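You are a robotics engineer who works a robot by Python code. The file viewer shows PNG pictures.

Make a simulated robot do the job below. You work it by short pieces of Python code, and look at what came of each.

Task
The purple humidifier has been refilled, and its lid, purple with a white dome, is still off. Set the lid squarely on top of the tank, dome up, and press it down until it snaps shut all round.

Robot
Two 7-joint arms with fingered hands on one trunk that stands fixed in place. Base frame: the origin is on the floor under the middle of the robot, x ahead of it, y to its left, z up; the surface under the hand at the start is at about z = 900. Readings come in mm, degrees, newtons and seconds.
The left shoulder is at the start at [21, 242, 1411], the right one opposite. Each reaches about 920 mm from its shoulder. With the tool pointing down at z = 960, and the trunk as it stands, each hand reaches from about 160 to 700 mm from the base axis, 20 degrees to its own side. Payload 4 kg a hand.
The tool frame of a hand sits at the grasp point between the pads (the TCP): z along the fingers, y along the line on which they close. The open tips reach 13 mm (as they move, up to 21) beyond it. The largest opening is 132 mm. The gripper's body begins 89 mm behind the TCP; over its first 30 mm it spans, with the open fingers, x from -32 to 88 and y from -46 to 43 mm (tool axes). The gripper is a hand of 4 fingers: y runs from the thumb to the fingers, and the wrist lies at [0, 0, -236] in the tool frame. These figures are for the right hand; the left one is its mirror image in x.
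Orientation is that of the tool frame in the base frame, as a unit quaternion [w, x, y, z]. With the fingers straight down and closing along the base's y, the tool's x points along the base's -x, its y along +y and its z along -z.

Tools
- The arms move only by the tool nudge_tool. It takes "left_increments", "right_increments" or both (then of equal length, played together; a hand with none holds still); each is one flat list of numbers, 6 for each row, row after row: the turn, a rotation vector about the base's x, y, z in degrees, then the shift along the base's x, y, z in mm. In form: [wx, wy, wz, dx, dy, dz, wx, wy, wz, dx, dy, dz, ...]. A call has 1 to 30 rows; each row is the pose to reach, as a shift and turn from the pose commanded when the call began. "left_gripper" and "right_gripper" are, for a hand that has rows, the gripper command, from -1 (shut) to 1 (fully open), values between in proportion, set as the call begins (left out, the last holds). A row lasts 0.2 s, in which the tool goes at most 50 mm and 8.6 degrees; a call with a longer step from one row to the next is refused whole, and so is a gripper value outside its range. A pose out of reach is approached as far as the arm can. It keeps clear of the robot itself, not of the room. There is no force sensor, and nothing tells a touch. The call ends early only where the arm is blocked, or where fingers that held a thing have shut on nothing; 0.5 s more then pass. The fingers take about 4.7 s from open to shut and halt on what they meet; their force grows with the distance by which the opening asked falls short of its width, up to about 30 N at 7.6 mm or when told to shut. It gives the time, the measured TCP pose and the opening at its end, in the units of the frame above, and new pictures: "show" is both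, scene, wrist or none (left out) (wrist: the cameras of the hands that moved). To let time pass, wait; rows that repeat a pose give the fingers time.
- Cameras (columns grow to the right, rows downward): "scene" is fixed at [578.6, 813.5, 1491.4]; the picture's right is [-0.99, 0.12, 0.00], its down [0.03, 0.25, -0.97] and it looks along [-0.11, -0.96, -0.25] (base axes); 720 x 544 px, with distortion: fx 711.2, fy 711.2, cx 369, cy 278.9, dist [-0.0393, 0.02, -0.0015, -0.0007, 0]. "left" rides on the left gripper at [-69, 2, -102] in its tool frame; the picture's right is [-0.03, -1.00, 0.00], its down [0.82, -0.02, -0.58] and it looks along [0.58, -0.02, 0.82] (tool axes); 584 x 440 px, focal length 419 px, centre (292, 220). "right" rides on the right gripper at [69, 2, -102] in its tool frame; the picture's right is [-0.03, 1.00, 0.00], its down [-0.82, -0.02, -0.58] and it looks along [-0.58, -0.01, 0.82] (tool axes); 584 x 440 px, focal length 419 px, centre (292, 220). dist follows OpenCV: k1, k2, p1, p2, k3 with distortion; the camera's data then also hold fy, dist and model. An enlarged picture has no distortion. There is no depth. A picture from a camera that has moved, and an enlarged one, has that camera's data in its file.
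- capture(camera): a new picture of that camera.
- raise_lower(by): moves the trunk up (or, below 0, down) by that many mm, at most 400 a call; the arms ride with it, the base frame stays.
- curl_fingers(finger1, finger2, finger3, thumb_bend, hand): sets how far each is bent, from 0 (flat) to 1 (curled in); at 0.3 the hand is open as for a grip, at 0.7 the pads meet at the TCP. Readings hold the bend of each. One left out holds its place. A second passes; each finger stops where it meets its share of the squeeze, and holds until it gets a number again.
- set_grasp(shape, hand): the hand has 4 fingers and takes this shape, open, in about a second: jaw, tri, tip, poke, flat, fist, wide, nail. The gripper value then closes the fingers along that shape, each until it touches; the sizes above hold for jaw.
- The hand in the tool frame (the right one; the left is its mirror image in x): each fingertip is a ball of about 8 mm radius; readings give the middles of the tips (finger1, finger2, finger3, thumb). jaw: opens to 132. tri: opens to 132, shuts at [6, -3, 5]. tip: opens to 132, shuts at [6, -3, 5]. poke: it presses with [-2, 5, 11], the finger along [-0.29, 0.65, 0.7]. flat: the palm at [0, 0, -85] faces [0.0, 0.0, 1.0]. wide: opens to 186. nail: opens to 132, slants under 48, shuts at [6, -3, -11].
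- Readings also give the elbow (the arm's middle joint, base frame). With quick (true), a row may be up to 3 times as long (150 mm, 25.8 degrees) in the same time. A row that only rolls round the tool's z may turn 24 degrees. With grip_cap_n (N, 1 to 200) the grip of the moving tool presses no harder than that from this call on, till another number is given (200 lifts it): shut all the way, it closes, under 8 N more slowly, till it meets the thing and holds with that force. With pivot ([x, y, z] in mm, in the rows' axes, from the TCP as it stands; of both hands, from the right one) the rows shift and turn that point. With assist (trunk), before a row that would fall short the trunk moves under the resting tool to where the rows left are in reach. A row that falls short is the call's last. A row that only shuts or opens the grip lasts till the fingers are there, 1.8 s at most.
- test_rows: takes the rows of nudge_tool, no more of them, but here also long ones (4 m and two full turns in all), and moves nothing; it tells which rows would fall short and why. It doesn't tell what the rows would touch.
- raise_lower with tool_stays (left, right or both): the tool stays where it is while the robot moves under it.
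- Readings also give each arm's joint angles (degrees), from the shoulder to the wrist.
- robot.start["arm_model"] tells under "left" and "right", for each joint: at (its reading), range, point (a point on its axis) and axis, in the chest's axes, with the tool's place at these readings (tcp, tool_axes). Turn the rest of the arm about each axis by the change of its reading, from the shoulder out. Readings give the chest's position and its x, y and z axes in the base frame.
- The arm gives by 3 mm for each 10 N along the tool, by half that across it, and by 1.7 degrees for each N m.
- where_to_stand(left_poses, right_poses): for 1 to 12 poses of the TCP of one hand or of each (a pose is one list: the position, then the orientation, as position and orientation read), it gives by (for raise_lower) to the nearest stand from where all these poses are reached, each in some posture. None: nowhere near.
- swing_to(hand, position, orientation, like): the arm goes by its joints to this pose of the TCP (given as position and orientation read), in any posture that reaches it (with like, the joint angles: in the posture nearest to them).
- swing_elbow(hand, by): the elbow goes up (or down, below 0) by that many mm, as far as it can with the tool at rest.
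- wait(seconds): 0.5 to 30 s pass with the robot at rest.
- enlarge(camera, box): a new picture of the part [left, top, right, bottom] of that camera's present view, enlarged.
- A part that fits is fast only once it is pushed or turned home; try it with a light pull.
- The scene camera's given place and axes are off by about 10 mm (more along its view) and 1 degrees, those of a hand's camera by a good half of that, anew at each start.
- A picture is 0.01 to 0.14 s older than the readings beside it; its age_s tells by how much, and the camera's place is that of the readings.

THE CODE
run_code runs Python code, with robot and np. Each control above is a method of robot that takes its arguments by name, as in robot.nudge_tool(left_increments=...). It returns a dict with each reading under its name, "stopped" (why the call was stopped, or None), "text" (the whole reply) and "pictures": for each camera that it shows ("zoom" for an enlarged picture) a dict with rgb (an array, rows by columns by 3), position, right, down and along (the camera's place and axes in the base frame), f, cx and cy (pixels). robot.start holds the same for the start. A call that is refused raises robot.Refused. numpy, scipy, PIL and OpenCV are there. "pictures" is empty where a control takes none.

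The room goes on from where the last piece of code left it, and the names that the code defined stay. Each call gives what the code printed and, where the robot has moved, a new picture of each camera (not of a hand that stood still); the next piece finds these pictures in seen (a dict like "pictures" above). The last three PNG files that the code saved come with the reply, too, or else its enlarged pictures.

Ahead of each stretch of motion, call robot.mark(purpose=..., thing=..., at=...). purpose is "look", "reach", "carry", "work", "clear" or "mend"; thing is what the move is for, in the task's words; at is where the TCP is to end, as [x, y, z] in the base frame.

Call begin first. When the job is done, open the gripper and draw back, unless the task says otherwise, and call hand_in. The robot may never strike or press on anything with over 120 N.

Request:
begin()

```text
The code runs in /workdir/runs/start0.
time_s: 0.0
left_position: [398.6, -7.0, 1325.1]
left_orientation: [-0.001, 0.0, 1.0, 0.0]
left_finger_gap: 131.8
left_shape: jaw
left_bend: [0.3, 0.3, 0.3, 0.3]
left_fingertips: [[-18.1, 74.3, 4.7], [18.1, 73.8, 5.1], [18.9, -73.6, 4.1], [-18.4, -74.3, 5.1]]
left_joint angles: [109.7, 16.8, -87.3, 101.8, -69.9, 94.1, -3.7]
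left_elbow: [346.9, 314.4, 1528.2]
right_position: [379.4, -424.7, 1312.2]
right_orientation: [0.0, 0.001, 1.0, 0.0]
right_finger_gap: 131.7
right_shape: jaw
right_bend: [0.3, 0.3, 0.3, 0.3]
right_fingertips: [[18.1, 74.1, 4.7], [-18.0, 74.6, 5.1], [-17.6, -73.7, 4.3], [18.7, -73.6, 5.5]]
right_joint angles: [-9.7, 115.8, 16.9, 113.8, -64.4, 84.9, 118.9]
right_elbow: [77.3, -558.3, 1567.0]
trunk travel left (down, up): [-637.0, 119.0]
chest position: [2.5, -0.2, 1409.5]
chest axes: [[1.0, 0.0, -0.0043], [0.0, 1.0, 0.0001], [0.0043, -0.0001, 1.0]]
at 0 s; pictures: scene, right, left
```

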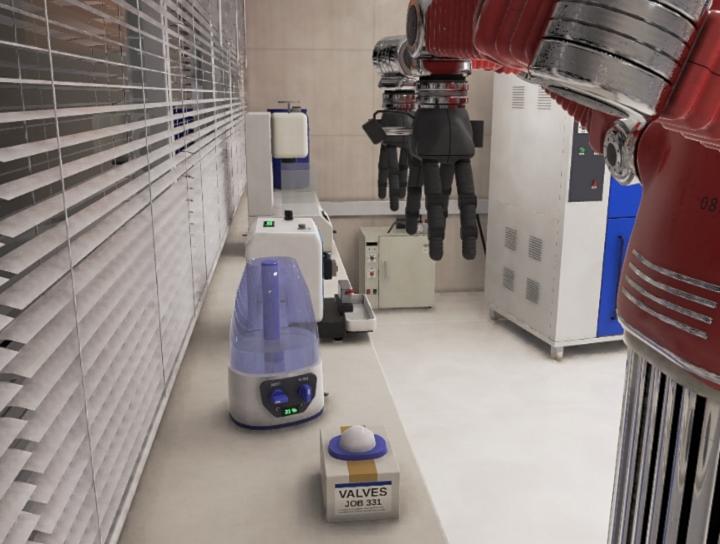

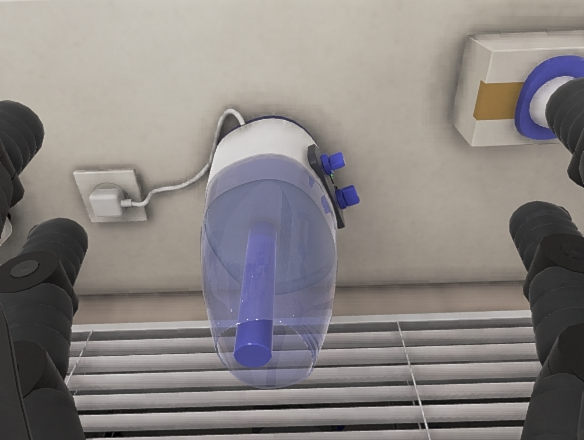

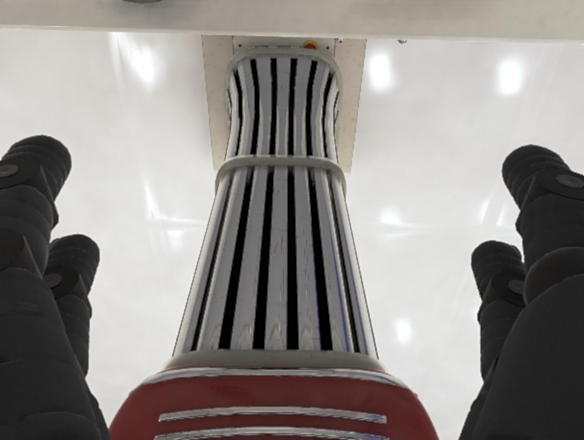

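```python
import pprint
from PIL import Image
s=robot.start
print(s.keys())
for k,p in s['pictures'].items():
    print(k,{a:b for a,b in p.items() if a!='rgb'})
pprint.pprint(s['arm_model'])
def zoom(cam,box,name):
    r=robot.enlarge(camera=cam,box=box)
    p=r['pictures']['zoom']
    Image.fromarray(p['rgb']).save(name+'.png')
    print(name,p['rgb'].shape,{a:b for a,b in p.items() if a!='rgb'})
    return p
z1=zoom('scene',[310,405,410,480],'z1')
z2=zoom('scene',[215,235,335,325],'z2')
z3=zoom('right',[180,270,350,400],'z3')
```

```text
dict_keys(['stopped', 'text', 'time_s', 'left_position', 'left_orientation', 'left_finger_gap', 'left_shape', 'left_bend', 'left_fingertips', 'left_joint angles', 'left_elbow', 'right_position', 'right_orientation', 'right_finger_gap', 'right_shape', 'right_bend', 'right_fingertips', 'right_joint angles', 'right_elbow', 'trunk travel left (down, up)', 'chest position', 'chest axes', 'pictures', 'arm_model'])
scene {'position': array([ 578.6,  813.5, 1491.4]), 'right': array([-0.9931,  0.1176,  0.    ]), 'down': array([ 0.0295,  0.2491, -0.968 ]), 'along': array([-0.1138, -0.9613, -0.2509]), 'f': 711.2, 'cx': 369.0, 'cy': 278.9, 'fy': 711.2, 'dist': array([-0.0393,  0.02  , -0.0015, -0.0007,  0.    ]), 'model': 'radial', 'age_s': 0.038}
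right {'position': array([ 308.3, -422.9, 1412.3]), 'right': array([2.770e-02, 9.996e-01, 8.000e-04]), 'down': array([ 0.8162, -0.0231,  0.5773]), 'along': array([ 0.5771, -0.0154, -0.8165]), 'f': 419.1, 'cx': 292.0, 'cy': 220.0, 'age_s': 0.044}
left {'position': array([ 466.8,   -4.5, 1427.7]), 'right': array([ 2.670e-02, -9.996e-01, -6.000e-04]), 'down': array([-0.8155, -0.0221,  0.5784]), 'along': array([-0.5782, -0.015 , -0.8158]), 'f': 419.1, 'cx': 292.0, 'cy': 220.0, 'age_s': 0.021}
{'left': {'at': [109.72, 16.78, -87.29, 101.79, -69.91, 94.12, -3.69],
          'axis': [[0.0, -1.0, 0.0001],
                   [-0.3381, 0.0, 0.9411],
                   [-0.9011, -0.2886, -0.3237],
                   [0.3505, -0.0453, -0.9355],
                   [-0.0659, 0.9952, -0.0729],
                   [0.9978, 0.0664, 0.0035],
                   [-0.0035, 0.0008, 1.0]],
          'point': [[19.0, 170.5, 1.5],
                    [19.0, 242.5, 1.5],
                    [114.6, 273.1, 35.8],
                    [345.5, 315.0, 120.3],
                    [381.2, 213.8, 138.6],
                    [395.9, -7.1, 154.8],
                    [396.1, -7.1, 99.8]],
          'range': [[-66.0, 170.0],
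                    [-23.0, 147.0],
                    [-147.0, 147.0],
                    [2.0, 144.0],
                    [-164.0, 164.0],
                    [-115.0, 115.0],
                    [-172.0, 172.0]],
          'slides': [False, False, False, False, False, False, False],
          'tcp': [396.7, -7.3, -81.6],
          'tool_axes': [[-1.0, -0.0021, -0.0035],
                        [-0.0021, 1.0, -0.0008],
                        [0.0035, -0.0008, -1.0]]},
 'right': {'at': [-9.72, 115.84, 16.91, 113.83, -64.43, 84.9, 118.87],
           'axis': [[0.0, -1.0, 0.0001],
                    [-0.9858, 0.0, 0.1681],
                    [0.0733, -0.9, 0.4297],
                    [-0.1419, 0.4171, 0.8977],
                    [0.8734, 0.4796, -0.0847],
                    [-0.4815, 0.8765, -0.0025],
                    [0.0049, -0.0002, -1.0]],
           'point': [[19.0, -170.3, 1.5],
                     [19.0, -242.3, 1.5],
                     [26.8, -337.8, 47.1],
                     [75.4, -556.6, 156.5],
                     [181.0, -530.4, 160.9],
                     [374.8, -423.9, 142.1],
                     [375.1, -423.9, 87.1]],
           'range': [[-66.0, 170.0],
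                     [-23.0, 147.0],
                     [-147.0, 147.0],
                     [2.0, 144.0],
                     [-164.0, 164.0],
                     [-115.0, 115.0],
                     [-172.0, 172.0]],
           'slides': [False, False, False, False, False, False, False],
           'tcp': [376.0, -424.0, -94.2],
           'tool_axes': [[-1.0, 0.0016, -0.0049],
                         [0.0016, 1.0, -0.0002],
                         [0.0049, -0.0002, -1.0]]}}
z1 (546, 720, 3) {'position': array([ 578.6,  813.5, 1491.4]), 'right': array([-0.9931,  0.1176,  0.    ]), 'down': array([ 0.0295,  0.2491, -0.968 ]), 'along': array([-0.1138, -0.9613, -0.2509]), 'f': 5099.5, 'cx': 424.4, 'cy': -904.2, 'age_s': 0.038}
z2 (546, 720, 3) {'position': array([ 578.6,  813.5, 1491.4]), 'right': array([-0.9931,  0.1176,  0.    ]), 'down': array([ 0.0295,  0.2491, -0.968 ]), 'along': array([-0.1138, -0.9613, -0.2509]), 'f': 4258.0, 'cx': 923.4, 'cy': 266.1, 'age_s': 0.038}
z3 (440, 584, 3) {'position': array([ 308.3, -422.9, 1412.3]), 'right': array([2.770e-02, 9.996e-01, 8.000e-04]), 'down': array([ 0.8162, -0.0231,  0.5773]), 'along': array([ 0.5771, -0.0154, -0.8165]), 'f': 1418.4, 'cx': 383.4, 'cy': -169.2, 'age_s': 0.044}
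at 0 s; pictures: z1.png, z2.png, z3.png
```

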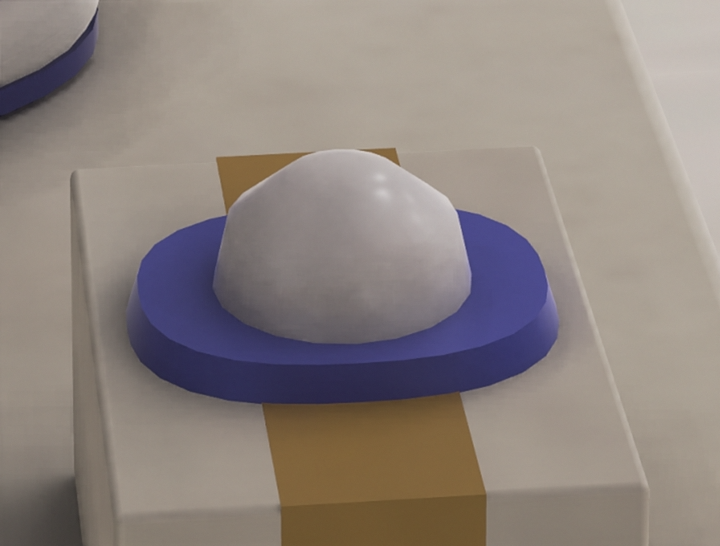

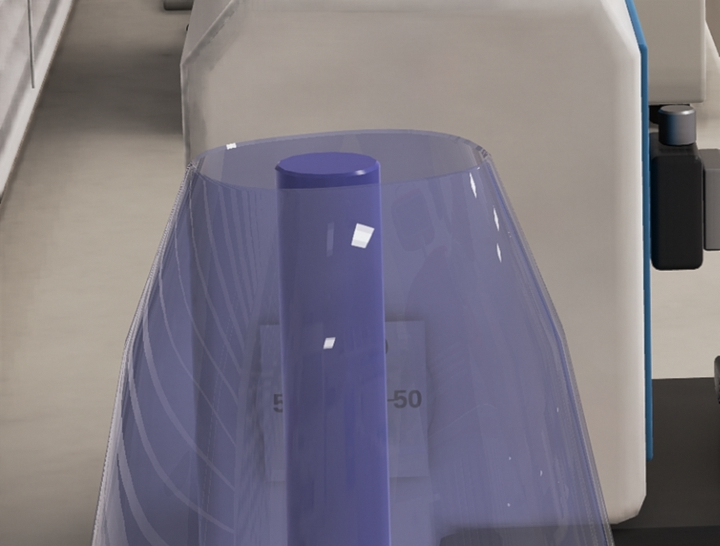

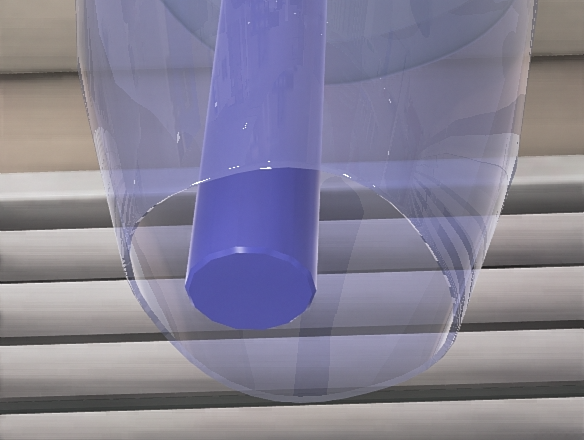

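```python
z4=zoom('right',[444,20,584,160],'z4')
z5=zoom('scene',[215,340,345,440],'z5')
z6=zoom('right',[180,95,380,245],'z6')
```

```text
z4 (440, 584, 3) {'position': array([ 308.3, -422.9, 1412.3]), 'right': array([2.770e-02, 9.996e-01, 8.000e-04]), 'down': array([ 0.8162, -0.0231,  0.5773]), 'along': array([ 0.5771, -0.0154, -0.8165]), 'f': 1317.0, 'cx': -333.7, 'cy': 628.6, 'age_s': 0.044}
z5 (546, 720, 3) {'position': array([ 578.6,  813.5, 1491.4]), 'right': array([-0.9931,  0.1176,  0.    ]), 'down': array([ 0.0295,  0.2491, -0.968 ]), 'along': array([-0.1138, -0.9613, -0.2509]), 'f': 3857.3, 'cx': 844.3, 'cy': -331.7, 'age_s': 0.038}
z6 (440, 584, 3) {'position': array([ 308.3, -422.9, 1412.3]), 'right': array([2.770e-02, 9.996e-01, 8.000e-04]), 'down': array([ 0.8162, -0.0231,  0.5773]), 'along': array([ 0.5771, -0.0154, -0.8165]), 'f': 1223.7, 'cx': 327.0, 'cy': 366.0, 'age_s': 0.044}
at 0 s; pictures: z4.png, z5.png, z6.png
```

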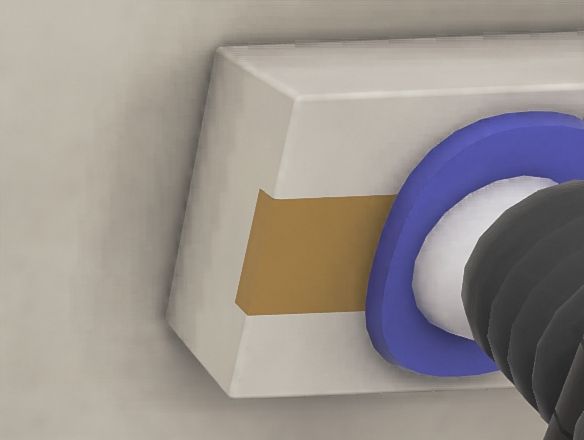

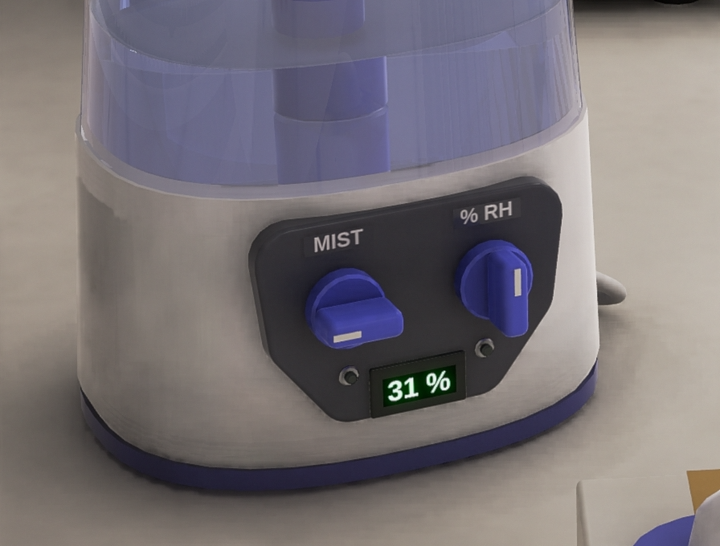

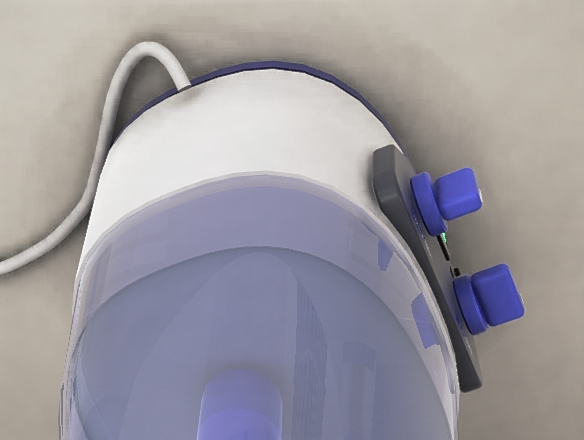

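```python
import cv2
from scipy.spatial.transform import Rotation as R
from scipy.optimize import least_squares
def ray(p,u,v):
    x=(u-p['cx'])/p['f']; y=(v-p['cy'])/p.get('fy',p['f'])
    if 'dist' in p:
        K=np.array([[p['f'],0,p['cx']],[0,p['fy'],p['cy']],[0,0,1]])
        x,y=cv2.undistortPoints(np.array([[[u,v]]],float),K,np.array(p['dist']))[0,0]
    d=x*np.array(p['right'])+y*np.array(p['down'])+np.array(p['along'])
    return np.array(p['position'],float),d/np.linalg.norm(d)
def tri(*rs):
    A=np.zeros((3,3));b=np.zeros(3)
    for o,d in rs:
        M=np.eye(3)-np.outer(d,d);A+=M;b+=M@o
    X=np.linalg.solve(A,b)
    return X.round(1),[round(float(np.linalg.norm(np.cross(X-o,d))),1) for o,d in rs]
def onz(p,u,v,z):
    o,d=ray(p,u,v);return o+d*(z-o[2])/d[2]
def proj(p,X):
    X=np.atleast_2d(X)-p['position']
    w=X@p['along']
    return np.c_[p['cx']+p['f']*(X@p['right'])/w,p['cy']+p['f']*(X@p['down'])/w]
print('tube top',tri(ray(z2,328,163),ray(z3,251,290)))
# box corners
print('box -y,-x',tri(ray(z1,537,148),ray(z4,297,98)))
print('box -y,+x',tri(ray(z1,73,173),ray(z4,231,396)))
print('tape',tri(ray(z1,396,149),ray(z4,275,199)))
print('tape',tri(ray(z1,217,158),ray(z4,247,315)))
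print('knob1',tri(ray(z5,519,283),ray(z6,480,193)))
print('knob2',tri(ray(z5,362,331),ray(z6,518,293)))
```

```text
tube top (array([ 607.9, -464.8, 1192.4]), [4.1, 4.1])
box -y,-x (array([ 423.9, -226.1,  973.5]), [6.2, 6.2])
box -y,+x (array([ 528.2, -223.7,  973.2]), [6.6, 6.6])
tape (array([ 455.8, -225.8,  974.8]), [6.3, 6.3])
tape (array([ 496.2, -225.6,  974.6]), [6.3, 6.3])
knob1 (array([ 541.4, -368.7,  974.3]), [5.7, 5.7])
knob2 (array([ 593. , -349.5,  968.1]), [5.7, 5.7])
at 0 s; pictures: none, as the robot has not moved
```

```python
z7=zoom('scene',[365,170,495,270],'z7')
z8=zoom('right',[208,312,324,396],'z8')
z9=zoom('scene',[305,415,415,530],'z9')
for h in ['left','right']:
    q=s[h+'_orientation'];Rm=R.from_quat([q[1],q[2],q[3],q[0]]).as_matrix()
    T=np.array(s[h+'_fingertips'])@Rm.T+np.array(s[h+'_position'])
    print(h,T,proj(z7,T))
    print(proj(s['pictures'][h],T))
```

```text
z7 (546, 720, 3) {'position': array([ 578.6,  813.5, 1491.4]), 'right': array([-0.9931,  0.1176,  0.    ]), 'down': array([ 0.0295,  0.2491, -0.968 ]), 'along': array([-0.1138, -0.9613, -0.2509]), 'f': 3879.9, 'cx': 26.3, 'cy': 594.8, 'age_s': 0.038}
z8 (440, 584, 3) {'position': array([ 308.3, -422.9, 1412.3]), 'right': array([2.770e-02, 9.996e-01, 8.000e-04]), 'down': array([ 0.8162, -0.0231,  0.5773]), 'along': array([ 0.5771, -0.0154, -0.8165]), 'f': 2109.7, 'cx': 422.9, 'cy': -454.6, 'age_s': 0.044}
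z9 (546, 720, 3) {'position': array([ 578.6,  813.5, 1491.4]), 'right': array([-0.9931,  0.1176,  0.    ]), 'down': array([ 0.0295,  0.2491, -0.968 ]), 'along': array([-0.1138, -0.9613, -0.2509]), 'f': 3340.8, 'cx': 402.2, 'cy': -640.9, 'age_s': 0.038}
left [[ 416.69056381   67.3        1320.36380944]
 [ 380.48983621   66.8        1320.03621016]
 [ 379.69183781  -80.6        1321.03780816]
 [ 416.98976321  -81.3        1319.96321024]] [[390.23861494 469.77327876]
 [565.83706585 466.18499638]
 [413.87779786 327.67034472]
 [258.97648693 334.99077226]]
[[ 26.86251992 137.21972015]
 [ 66.57193758 240.04764574]
 [515.30557195 253.35647844]
 [560.52223766 148.88117523]]
right [[ 361.44823605 -350.56394824 1307.5       ]
 [ 397.54916385 -350.13614916 1307.1       ]
 [ 396.85256495 -498.43505256 1307.9       ]
 [ 360.55283755 -498.26245284 1306.7       ]] [[283.11774217 208.85646466]
 [166.89887938 212.51939574]
 [102.88146113 143.26548355]
 [207.68898083 145.10102764]]
[[560.27553795 151.58950396]
 [523.02249363 252.08228169]
 [ 69.09858185 261.91119083]
 [ 28.25088002 160.90558059]]
at 0 s; pictures: z7.png, z8.png, z9.png
```

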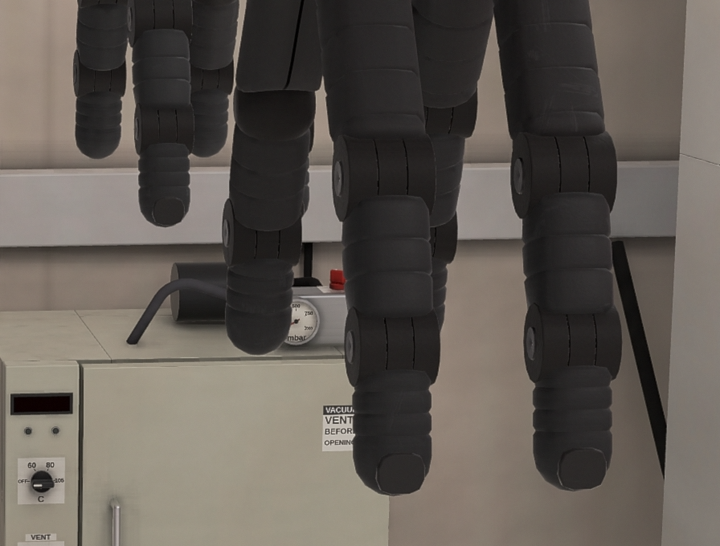

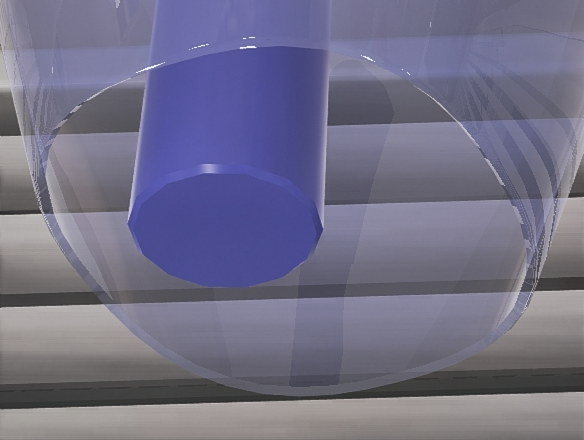

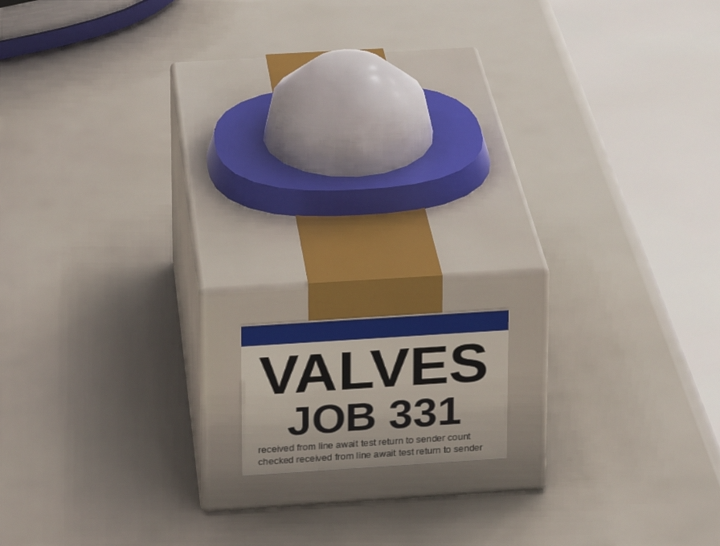

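```python
import time,pickle
def mosaic(cam,n=4):
    base=robot.capture(camera=cam)['pictures'][cam]
    H,W=base['rgb'].shape[:2]
    out=np.zeros((H*n,W*n,3),np.uint8)
    P={k:base[k] for k in ['position','right','down','along']}
    info=[]
    for i in range(n):
        for j in range(n):
            p=robot.enlarge(camera=cam,box=[j*W/n,i*H/n,(j+1)*W/n,(i+1)*H/n])['pictures']['zoom']
            out[i*H:(i+1)*H,j*W:(j+1)*W]=p['rgb']
            info.append((p['f'],p['cx']+j*W,p['cy']+i*H))
    info=np.array(info)
    assert np.ptp(info,axis=0).max()<1.0,info
    P['f'],P['cx'],P['cy']=info.mean(0);P['rgb']=out
    return P
t=time.time()
M0=mosaic('right');print(time.time()-t,M0['f'],M0['cx'],M0['cy'])
M0['tcp']=np.array(s['right_position']);M0['q']=s['right_orientation']
Image.fromarray(M0['rgb']).save('M0.png')
# lid top-face outline in z1
top=[(224,215),(200,222),(175,235),(153,252),(141,270),(137,290),(143,315),(162,336),(190,351),(225,361),(265,365),(330,363),(400,359),(450,352),(490,342),(520,327),(542,307),(549,285),(544,262),(527,240),(500,222),(460,210)]
for z in [983,986]:
    P=np.array([onz(z1,u,v,z)[:2] for u,v in top])
    def se(x,P):
        c,sn=np.cos(x[2]),np.sin(x[2]);d=P-x[:2]
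        u=d[:,0]*c+d[:,1]*sn;v=-d[:,0]*sn+d[:,1]*c
        k=(np.abs(u/x[3])**x[5]+np.abs(v/x[4])**x[5])**(1/x[5])
        return np.hypot(u,v)*(1-1/k)
    r=least_squares(se,[*P.mean(0),0,45,33,2.5],args=(P,))
    print(z,r.x.round(2),np.degrees(r.x[2]),r.fun.std())
print(robot.test_rows(right_increments=[0,0,0,85,250,-225, 0,0,0,98,250,-315, 0,0,0,98,250,-200, 0,0,10,120,150,-60, 0,0,20,229,-30,-60,0,0,20,229,-30,-120])['text'])
```

```text
7.519498825073242 1676.2000000000005 1168.0 880.0
983 [ 4.8151e+02 -1.5362e+02  3.0000e-02  4.2820e+01  3.5160e+01  2.4700e+00] 1.7042137571075824 0.4556603684736717
986 [ 4.8208e+02 -1.4792e+02  3.0000e-02  4.2570e+01  3.4950e+01  2.4700e+00] 1.7042136252401765 0.4529715779472674
right hand would fall short: row 1, 2, 3 (row 1: joint 1, 2 at its end (1 is at the shoulder); short by 16.0 mm and 0.0 degrees; another posture of the arm reaches the last pose; with assist the robot looks for a place from which the rows are in reach)
right fingertips at the last pose, as now bent (base frame): [[564.0, -391.0, 1189.0], [598.0, -378.0, 1189.0], [649.0, -517.0, 1189.0], [615.0, -530.0, 1189.0]]
at 0 s; pictures: scene
```

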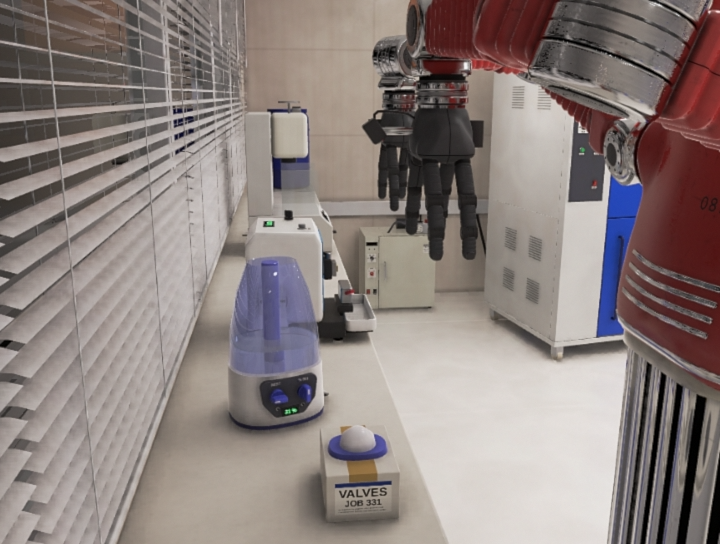

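```python
AM=s['arm_model']
chest=np.array(s['chest position']);CA=np.array(s['chest axes'])
def fk(q,h='right',dz=0):
    m=AM[h];Rt=np.eye(3);t=np.zeros(3);pts=[]
    for i in range(7):
        a=np.array(m['axis'][i]);p=np.array(m['point'][i])
        pts.append(Rt@p+t)
        Ri=R.from_rotvec(a/np.linalg.norm(a)*np.radians(q[i]-m['at'][i])).as_matrix()
        t=t+Rt@(p-Ri@p);Rt=Rt@Ri
    tcp=Rt@np.array(m['tcp'])+t;ax=Rt@np.array(m['tool_axes']).T
    c=chest+[0,0,dz]
    return CA.T@tcp+c,CA.T@ax,np.array(pts)@CA+c
q0=np.array(s['right_joint angles'])
print(fk(q0))
print(fk(np.array(s['left_joint angles']),'left')[2])
RD=R.from_quat([0,1,0,0])
def Rz(a): return R.from_euler('z',a,degrees=True)
def quat(Rr):
    q=Rr.as_quat();return [float(q[3]),float(q[0]),float(q[1]),float(q[2])]
def rot(q): return R.from_quat([q[1],q[2],q[3],q[0]])
lim=np.array(AM['right']['range'])
def ik(p,Rr,qi,dz=0,w=0.02):
    def f(q):
        a,b,_=fk(q,dz=dz)
        return np.r_[a-p,300*(R.from_matrix(b)*Rr.inv()).as_rotvec(),w*(q-qi)]
    r=least_squares(f,np.clip(qi,lim[:,0]+.1,lim[:,1]-.1),bounds=(lim[:,0],lim[:,1]))
    return r.x,np.linalg.norm(r.fun[:6])
rng=np.random.default_rng(0)
for name,p,a in [('lid',[480,-155,995],2),('tank',[610,-455,1215],20),('overtank',[610,-455,1260],20)]:
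    sols=[]
    for k in range(40):
        q,e=ik(np.array(p),Rz(a)*RD,rng.uniform(lim[:,0],lim[:,1]),w=0.002)
        if e<1: sols.append(np.r_[q,fk(q)[2][3]])
    sols=np.array(sols);print(name);print(np.unique(sols.round(0).astype(int),axis=0))
print(robot.where_to_stand(right_poses=[[480,-155,995]+quat(RD),[610,-455,1215]+quat(Rz(20)*RD),[610,-455,1260]+quat(Rz(20)*RD)])['text'])
```

```text
(array([ 378.13619942, -424.2092402 , 1313.66165117]), array([[-1.00001822e+00,  2.83427959e-03,  7.59513522e-04],
       [ 2.83652837e-03,  9.99996685e-01,  1.10365209e-03],
       [-7.56061832e-04,  1.09795932e-03, -1.00002038e+00]]), array([[  21.50645   , -170.50015   , 1410.90127   ],
       [  21.50645251, -242.50015   , 1410.89406999],
       [  29.47516088, -338.03697732, 1456.38807532],
       [  78.48194951, -556.93108269, 1565.4189853 ],
       [ 184.11664901, -530.80479025, 1569.43038868],
       [ 377.91466726, -424.41725742, 1549.96670967],
       [ 377.98694834, -424.34557812, 1494.96547694]]))
[[  21.50645     170.29985    1410.93535   ]
 [  21.50645251  242.29985    1410.94254999]
 [ 117.25569223  272.93187206 1444.79754254]
 [ 348.53624304  314.90900198 1528.21820434]
 [ 384.34442321  213.71325455 1546.33029783]
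 [ 399.16927231   -7.18672442 1562.416792  ]
 [ 399.10296079   -7.19545116 1507.41596028]]
lid
[[  23  -22    8   96  154  115   78  175 -113 1118]
 [  29   13  -29   96 -153  115  121  213 -310 1120]
 [  29   13  -28   96 -154  115  120  212 -307 1119]
 [  29   13  -28   96   26 -115  -60  212 -307 1119]
 [  31   16  -32   96   30 -113  -57  218 -322 1127]
 [  31   16  -32   96   31 -113  -56  220 -325 1128]
 [  51   32  -65   96   58  -94  -37  273 -409 1223]
 [ 106   17 -147   96  -73   38  151  359 -327 1482]]
tank
[[ -66  139   46   57  120  -78 -104  287 -459 1504]
 [ -64  140   42   57  124  -76 -105  288 -455 1511]
 [ -60  146   25   57  -42   71   69  294 -431 1537]
 [ -59  147   22   57  -38   70   68  296 -425 1542]
 [  70   37  -32   57   48 -115 -108  305 -442 1333]
 [  70   37  -32   57   48 -115 -108  305 -441 1332]
 [  74    1   45   57  132  115   29  366 -271 1332]
 [  76   -1   51   57  125  112   26  370 -259 1345]
 [  80   45  -61   57 -109  104   78  291 -472 1379]
 [  88   47  -77   57  -98   99   80  286 -479 1406]
 [  91   -7   84   57   92   95   20  376 -227 1421]
 [  91   -7   84   57   92   96   20  376 -227 1420]
 [  92   47  -86   57   88  -95 -100  285 -481 1422]
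 [  95   -8   92   57   85   91   20  375 -227 1440]
 [  95   -8   92   57   86   92   20  375 -227 1439]
 [  97   -7   96   57   81   89   21  374 -227 1451]
 [  98   47  -98   57  -84   91   80  283 -480 1443]
 [ 100   -7  102   57   76   86   21  372 -230 1464]
 [ 105   46 -112   57  -75   86   79  283 -476 1467]
 [ 107   45 -118   57  108  -84 -102  284 -473 1476]
 [ 107   45 -117   57  -72   84   78  284 -473 1475]
 [ 108   45 -119   57  -70   83   78  284 -472 1479]
 [ 112   -1  130   57   48   73   28  357 -260 1526]
 [ 114    1  134   57   43   71   30  353 -268 1534]
 [ 118    6  147   57   29   67   36  343 -295 1553]]
overtank
[[ -56  147   24   55  -39   75   68  289 -425 1557]
 [  78   40  -43   55 -123  115   74  306 -451 1374]
 [  78   40  -43   55   57 -115 -106  306 -451 1374]
 [  80   41  -47   55   61 -114 -105  304 -456 1380]
 [  84   -3   58   55  115  112   24  376 -253 1388]
 [  86   44  -64   55 -106  108   78  295 -469 1406]
 [  91   -6   73   55   99  104   22  376 -237 1422]
 [  92   -6   76   55   97  103   21  376 -236 1428]
 [  94   46  -81   55  -95  101   79  289 -475 1435]
 [  97   -7   86   55   87   97   21  374 -232 1453]
 [ 100   46  -93   55   93  -97 -101  286 -476 1454]
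 [ 105   45 -104   55  101  -93 -101  284 -474 1473]
 [ 106   45 -106   55  -79   93   79  283 -473 1475]
 [ 108   45 -111   55  -75   91   78  283 -471 1485]
 [ 108   45 -111   55  105  -91 -102  283 -471 1484]
 [ 109   45 -113   55  -74   90   78  283 -470 1488]
 [ 110   44 -115   55  108  -89 -102  283 -469 1492]
 [ 112   -3  119   55 -124  -82 -154  357 -249 1527]
 [ 113   -3  122   55   53   80   27  354 -253 1534]]
by: 0.0
at 0 s; pictures: scene
```

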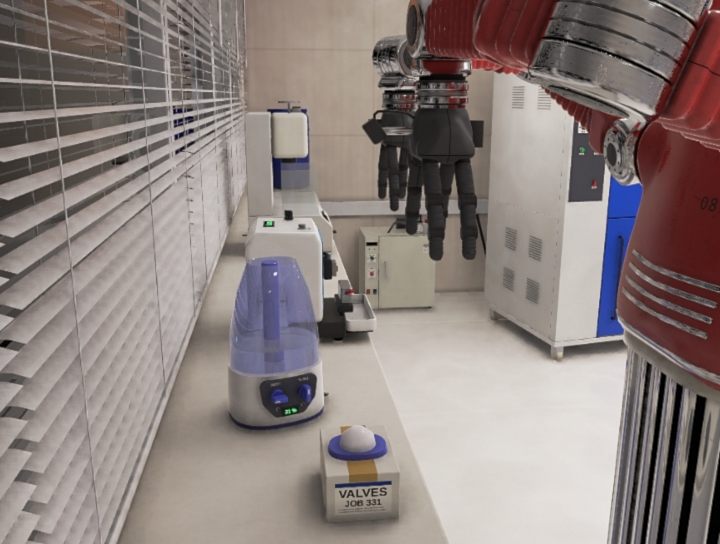

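```python
np.set_printoptions(suppress=True,linewidth=150)
pre=np.array([455,-200,1110.])
for j3 in [-70,-85,-100,-115]:
    q,e=ik(pre,Rz(2)*RD,np.array([80,45,j3,100,-95,80,135.]))
    print(q.round(),e)
    for t in np.linspace(0,1,9):
        p,A,pts=fk(q0+(q-q0)*t)
        print('   ',p.round(),A[:,2].round(2),pts[3].round(),pts[5].round())
for dz in [-100,-150,-200]:
    for p,a in [([480,-155,995],2),([610,-455,1215],20),([610,-455,1260],20)]:
        q,e=ik(np.array(p),Rz(a)*RD,q0,dz=dz);print(dz,p,q.round(),round(e,1))
```

```text
[  75.   46.  -81.  110. -101.   91.  151.] 0.0031684262207069625
    [ 378. -424. 1314.] [ 0.  0. -1.] [  78. -557. 1565.] [ 378. -424. 1550.]
    [ 365. -460. 1280.] [ 0.01  0.07 -1.  ] [  51. -580. 1518.] [ 362. -476. 1516.]
    [ 360. -468. 1236.] [ 0.01  0.14 -0.99] [  42. -593. 1464.] [ 357. -501. 1469.]
    [ 365. -449. 1190.] [-0.    0.21 -0.98] [  53. -596. 1410.] [ 366. -499. 1421.]
    [ 380. -410. 1151.] [-0.03  0.26 -0.97] [  82. -589. 1365.] [ 387. -471. 1380.]
    [ 399. -356. 1124.] [-0.06  0.27 -0.96] [ 125. -573. 1332.] [ 414. -419. 1352.]
    [ 419. -298. 1110.] [-0.08  0.23 -0.97] [ 176. -548. 1317.] [ 438. -351. 1339.]
    [ 437. -244. 1106.] [-0.06  0.13 -0.99] [ 230. -515. 1321.] [ 453. -276. 1339.]
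    [ 455. -200. 1110.] [-0.  0. -1.] [ 280. -477. 1344.] [ 455. -200. 1346.]
[ 81.  47. -88. 110. -98.  87. 152.] 0.0030232679512862994
    [ 378. -424. 1314.] [ 0.  0. -1.] [  78. -557. 1565.] [ 378. -424. 1550.]
    [ 365. -459. 1279.] [ 0.02  0.08 -1.  ] [  50. -580. 1518.] [ 361. -477. 1515.]
    [ 361. -465. 1234.] [ 0.02  0.16 -0.99] [  41. -593. 1464.] [ 356. -503. 1467.]
    [ 367. -444. 1189.] [ 0.01  0.24 -0.97] [  53. -596. 1411.] [ 366. -500. 1418.]
    [ 383. -401. 1151.] [-0.02  0.29 -0.96] [  83. -589. 1367.] [ 388. -469. 1377.]
    [ 402. -345. 1125.] [-0.06  0.3  -0.95] [ 128. -573. 1337.] [ 415. -415. 1350.]
    [ 421. -287. 1111.] [-0.08  0.25 -0.97] [ 181. -548. 1327.] [ 439. -346. 1339.]
    [ 438. -236. 1107.] [-0.06  0.15 -0.99] [ 235. -516. 1337.] [ 453. -271. 1340.]
    [ 455. -200. 1110.] [-0.  0. -1.] [ 283. -478. 1367.] [ 455. -200. 1346.]
[ 86.  46. -96. 110. -95.  83. 152.] 0.002962503886699898
    [ 378. -424. 1314.] [ 0.  0. -1.] [  78. -557. 1565.] [ 378. -424. 1550.]
    [ 365. -459. 1278.] [ 0.02  0.09 -1.  ] [  48. -580. 1518.] [ 360. -479. 1514.]
    [ 362. -462. 1233.] [ 0.03  0.18 -0.98] [  40. -593. 1463.] [ 355. -505. 1465.]
    [ 370. -437. 1187.] [ 0.02  0.26 -0.96] [  53. -596. 1410.] [ 366. -499. 1415.]
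    [ 386. -390. 1149.] [-0.01  0.32 -0.95] [  86. -589. 1368.] [ 390. -466. 1373.]
    [ 406. -332. 1125.] [-0.05  0.33 -0.94] [ 133. -572. 1342.] [ 417. -409. 1348.]
    [ 423. -274. 1112.] [-0.07  0.28 -0.96] [ 188. -547. 1337.] [ 441. -339. 1338.]
    [ 438. -227. 1107.] [-0.06  0.16 -0.98] [ 241. -515. 1353.] [ 453. -266. 1340.]
    [ 455. -200. 1110.] [-0.  0. -1.] [ 287. -478. 1390.] [ 455. -200. 1346.]
[  92.   46. -103.  110.  -93.   78.  152.] 0.0029668613525238867
    [ 378. -424. 1314.] [ 0.  0. -1.] [  78. -557. 1565.] [ 378. -424. 1550.]
    [ 366. -458. 1277.] [ 0.03  0.1  -1.  ] [  47. -580. 1517.] [ 359. -481. 1513.]
    [ 363. -459. 1230.] [ 0.04  0.2  -0.98] [  39. -593. 1462.] [ 355. -506. 1462.]
    [ 373. -429. 1184.] [ 0.02  0.29 -0.96] [  54. -596. 1409.] [ 367. -499. 1410.]
    [ 390. -378. 1148.] [-0.01  0.35 -0.94] [  89. -588. 1367.] [ 392. -461. 1369.]
    [ 409. -317. 1125.] [-0.05  0.36 -0.93] [ 139. -571. 1345.] [ 420. -402. 1345.]
    [ 425. -259. 1113.] [-0.08  0.3  -0.95] [ 195. -545. 1345.] [ 442. -330. 1337.]
    [ 438. -217. 1108.] [-0.07  0.18 -0.98] [ 248. -513. 1369.] [ 454. -259. 1340.]
    [ 455. -200. 1110.] [-0.  0. -1.] [ 290. -475. 1413.] [ 455. -200. 1346.]
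-100 [480, -155, 995] [-66. 147.  47. 108. -78.  54. 152.] 27.8
-100 [610, -455, 1215] [-56. 144.  37.  51. -50.  86.  70.] 0.0
-100 [610, -455, 1260] [-55. 147.  38.  45. -49.  91.  68.] 0.0
-150 [480, -155, 995] [-66. 147.  54. 106. -75.  63. 151.] 8.3
-150 [610, -455, 1215] [-54. 147.  38.  44. -49.  92.  68.] 0.0
-150 [610, -455, 1260] [-59. 147.  60.  34. -66. 104.  67.] 0.1
-200 [480, -155, 995] [-63. 147.  58. 104. -71.  70. 150.] 0.0
-200 [610, -455, 1215] [-61. 147.  66.  33. -71. 106.  67.] 0.2
-200 [610, -455, 1260] [-64. 147.  89.  31. -91. 115.  67.] 12.9
at 0 s; pictures: none, as the robot has not moved
```

```python
robot.mark(purpose='reach',thing='purple lid with white dome',at=[455,-200,1110])
r=robot.swing_to(hand='right',position=[455,-200,1110],orientation=quat(Rz(2)*RD),like=[81,47,-88,110,-98,87,152])
print(r['text'])
```

```text
time_s: 5.1
left_position: [398.7, -7.0, 1324.8]
left_orientation: [-0.001, 0.0, 1.0, 0.0]
left_finger_gap: 131.8
left_shape: jaw
left_bend: [0.3, 0.3, 0.3, 0.3]
left_fingertips: [[-18.1, 74.3, 4.7], [18.1, 73.8, 5.1], [18.9, -73.6, 4.1], [-18.4, -74.3, 5.1]]
left_joint angles: [109.7, 16.8, -87.3, 101.8, -69.9, 94.1, -3.7]
left_elbow: [346.9, 314.4, 1528.2]
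right_position: [455.9, -199.9, 1110.3]
right_orientation: [0.0, -0.015, 1.0, 0.001]
right_finger_gap: 131.7
right_shape: jaw
right_bend: [0.3, 0.3, 0.3, 0.3]
right_fingertips: [[18.1, 74.1, 4.7], [-18.0, 74.6, 5.1], [-17.6, -73.7, 4.3], [18.7, -73.6, 5.5]]
right_joint angles: [80.2, 46.8, -87.8, 110.2, -98.1, 87.4, 151.7]
right_elbow: [282.1, -478.3, 1366.3]
trunk travel left (down, up): [-637.0, 119.0]
chest position: [2.7, -0.2, 1409.5]
chest axes: [[1.0, -0.0001, -0.0044], [0.0001, 1.0, 0.0001], [0.0044, -0.0001, 1.0]]
at 5 s; pictures: scene, right
```

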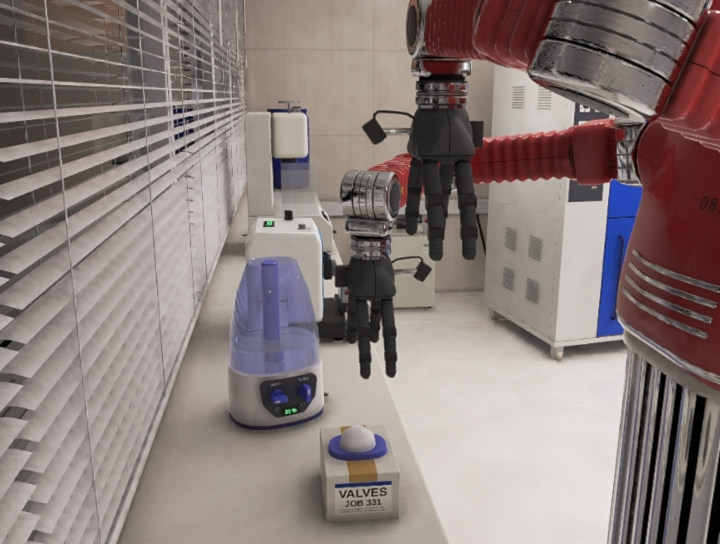

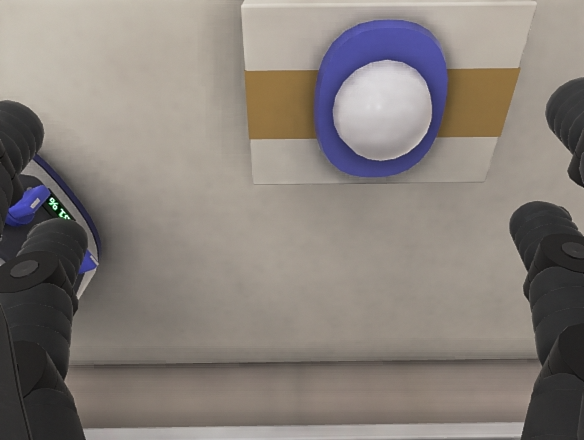

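```python
r1=r
M1=mosaic('right');M1['tcp']=np.array(r['right_position']);M1['q']=r['right_orientation']
def crop(M,box,name,sc=1):
    im=Image.fromarray(M['rgb']).crop(box)
    if sc!=1: im=im.resize((int(im.width*sc),int(im.height*sc)),Image.LANCZOS)
    im.save(name+'.png')
crop(M1,(900,0,2200,800),'c1')
crop(M0,(1700,60,2336,660),'c0')
z10=zoom('scene',[315,305,435,395],'z10')
def tips(r,h='right'): return rot(r[h+'_orientation']).apply(np.array(r[h+'_fingertips']))+np.array(r[h+'_position'])
print(proj(z10,tips(r)))
print({k:v for k,v in M1.items() if k!='rgb'})
```

```text
z10 (546, 720, 3) {'position': array([ 578.6,  813.5, 1491.4]), 'right': array([-0.9931,  0.1176,  0.    ]), 'down': array([ 0.0295,  0.2491, -0.968 ]), 'along': array([-0.1138, -0.9613, -0.2509]), 'f': 4258.0, 'cx': 323.8, 'cy': -153.3, 'age_s': 0.015}
[[455.74325627 412.06440805]
 [306.38757851 422.91977957]
 [229.29653091 214.24574595]
 [361.78082571 211.97387464]]
{'position': array([ 385.8, -200.1, 1210.9]), 'right': array([-0.0044,  1.    ,  0.004 ]), 'down': array([0.8171, 0.0013, 0.5764]), 'along': array([ 0.5764,  0.0057, -0.8171]), 'f': np.float64(1676.2000000000005), 'cx': np.float64(1168.0), 'cy': np.float64(880.0), 'tcp': array([ 455.9, -199.9, 1110.3]), 'q': [0.0, -0.015, 1.0, 0.001]}
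at 5 s; pictures: c1.png, c0.png, z10.png
```

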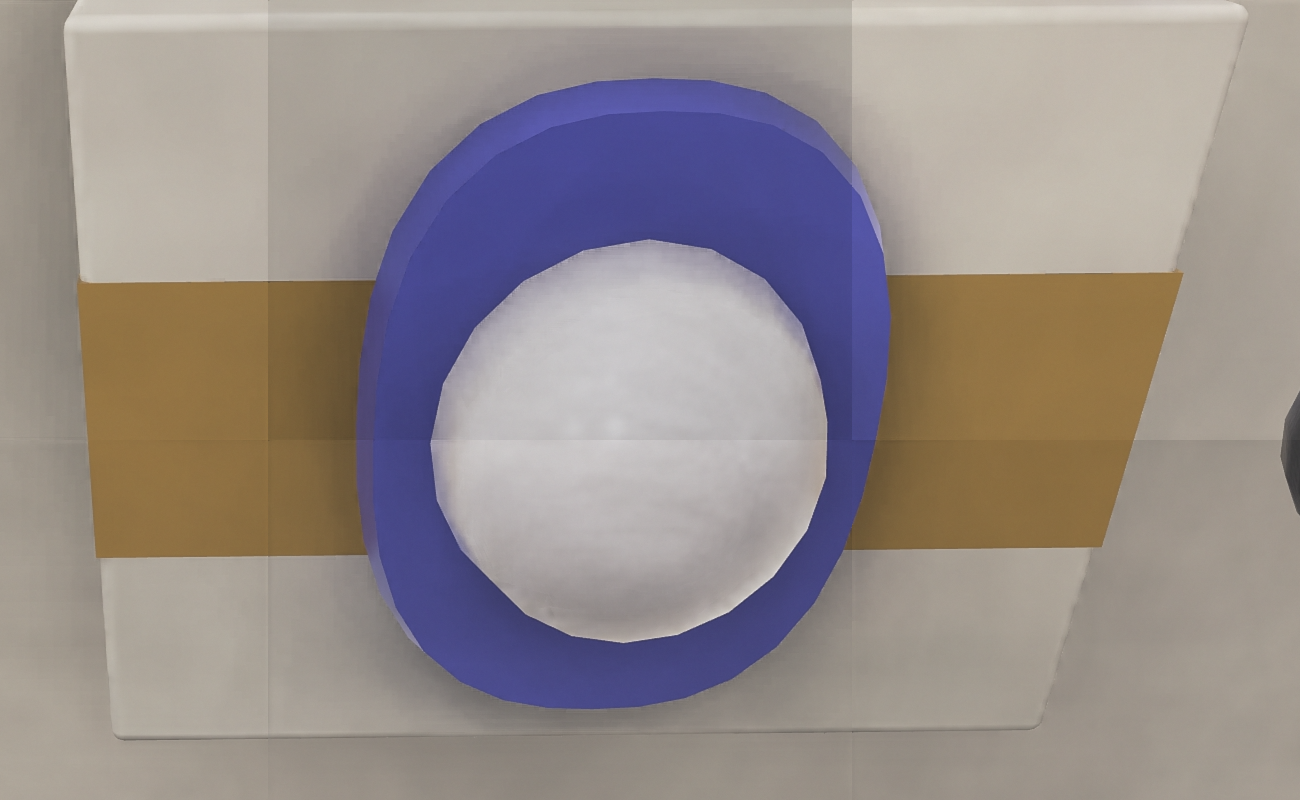

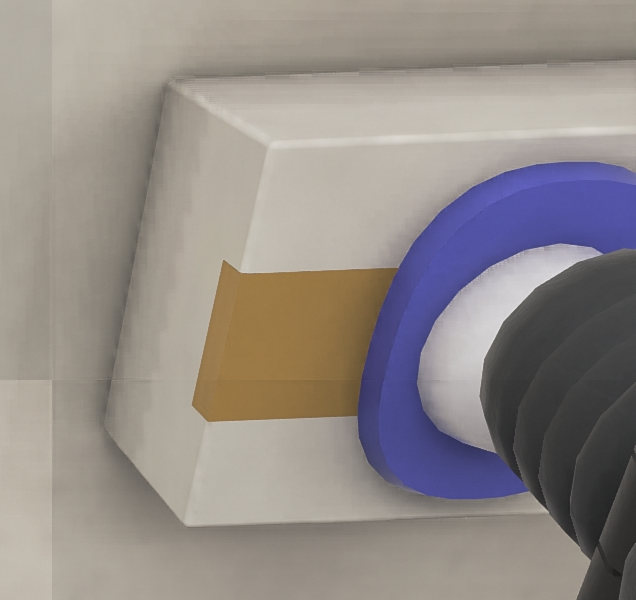

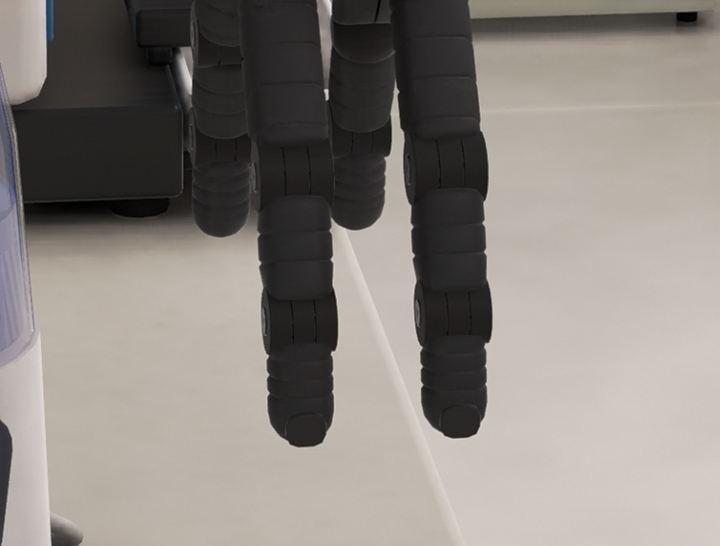

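```python
crop(M1,(0,350,500,1250),'c1')
crop(M1,(1936,250,2336,1150),'c2')
crop(M0,(780,400,1480,1600),'c0')
```

```text
at 5 s; pictures: c1.png, c2.png, c0.png
```

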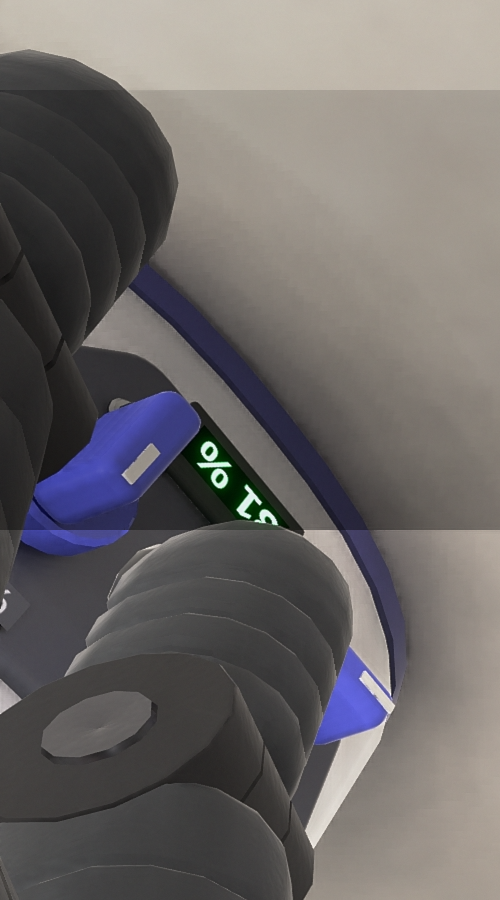

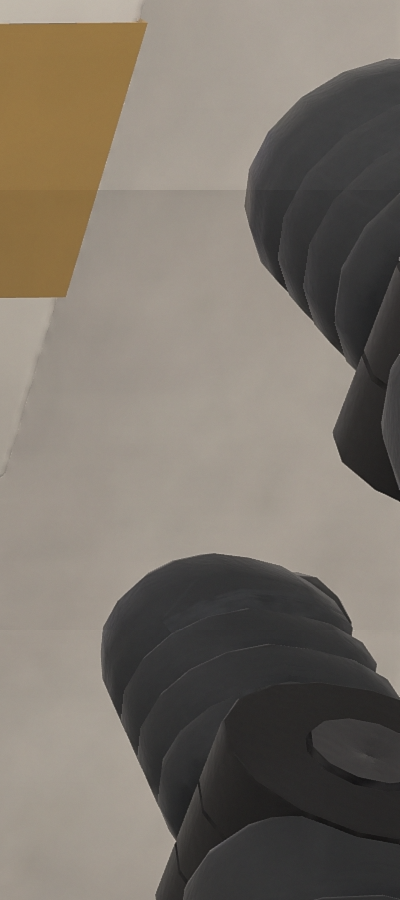

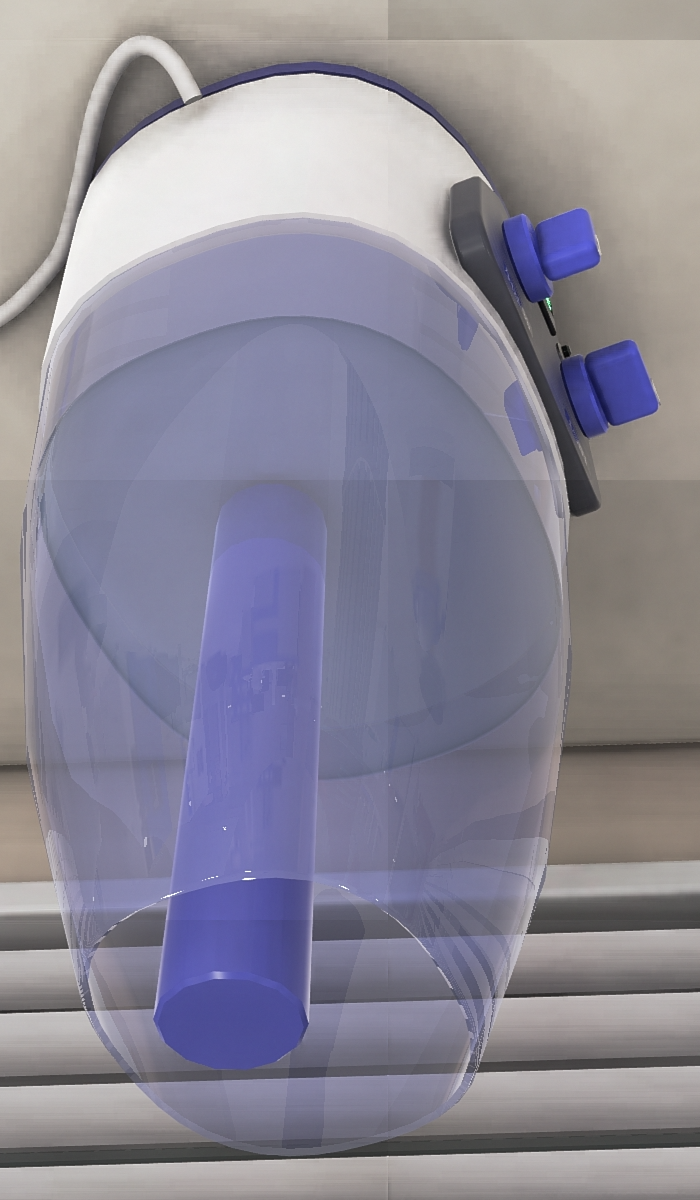

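```python
def enh(p,box,name,sc=2,lo=1,hi=99):
    a=np.array(Image.fromarray(p['rgb']).crop(box)).astype(float)
    l,h=np.percentile(a,lo),np.percentile(a,hi)
    a=np.clip((a-l)/(h-l),0,1)*255
    im=Image.fromarray(a.astype(np.uint8));im=im.resize((int(im.width*sc),int(im.height*sc)),Image.BICUBIC);im.save(name+'.png')
enh(z8,(0,0,584,440),'c0',2)
enh(z2,(170,110,510,220),'c1',4)
```

```text
at 5 s; pictures: c0.png, c1.png
```

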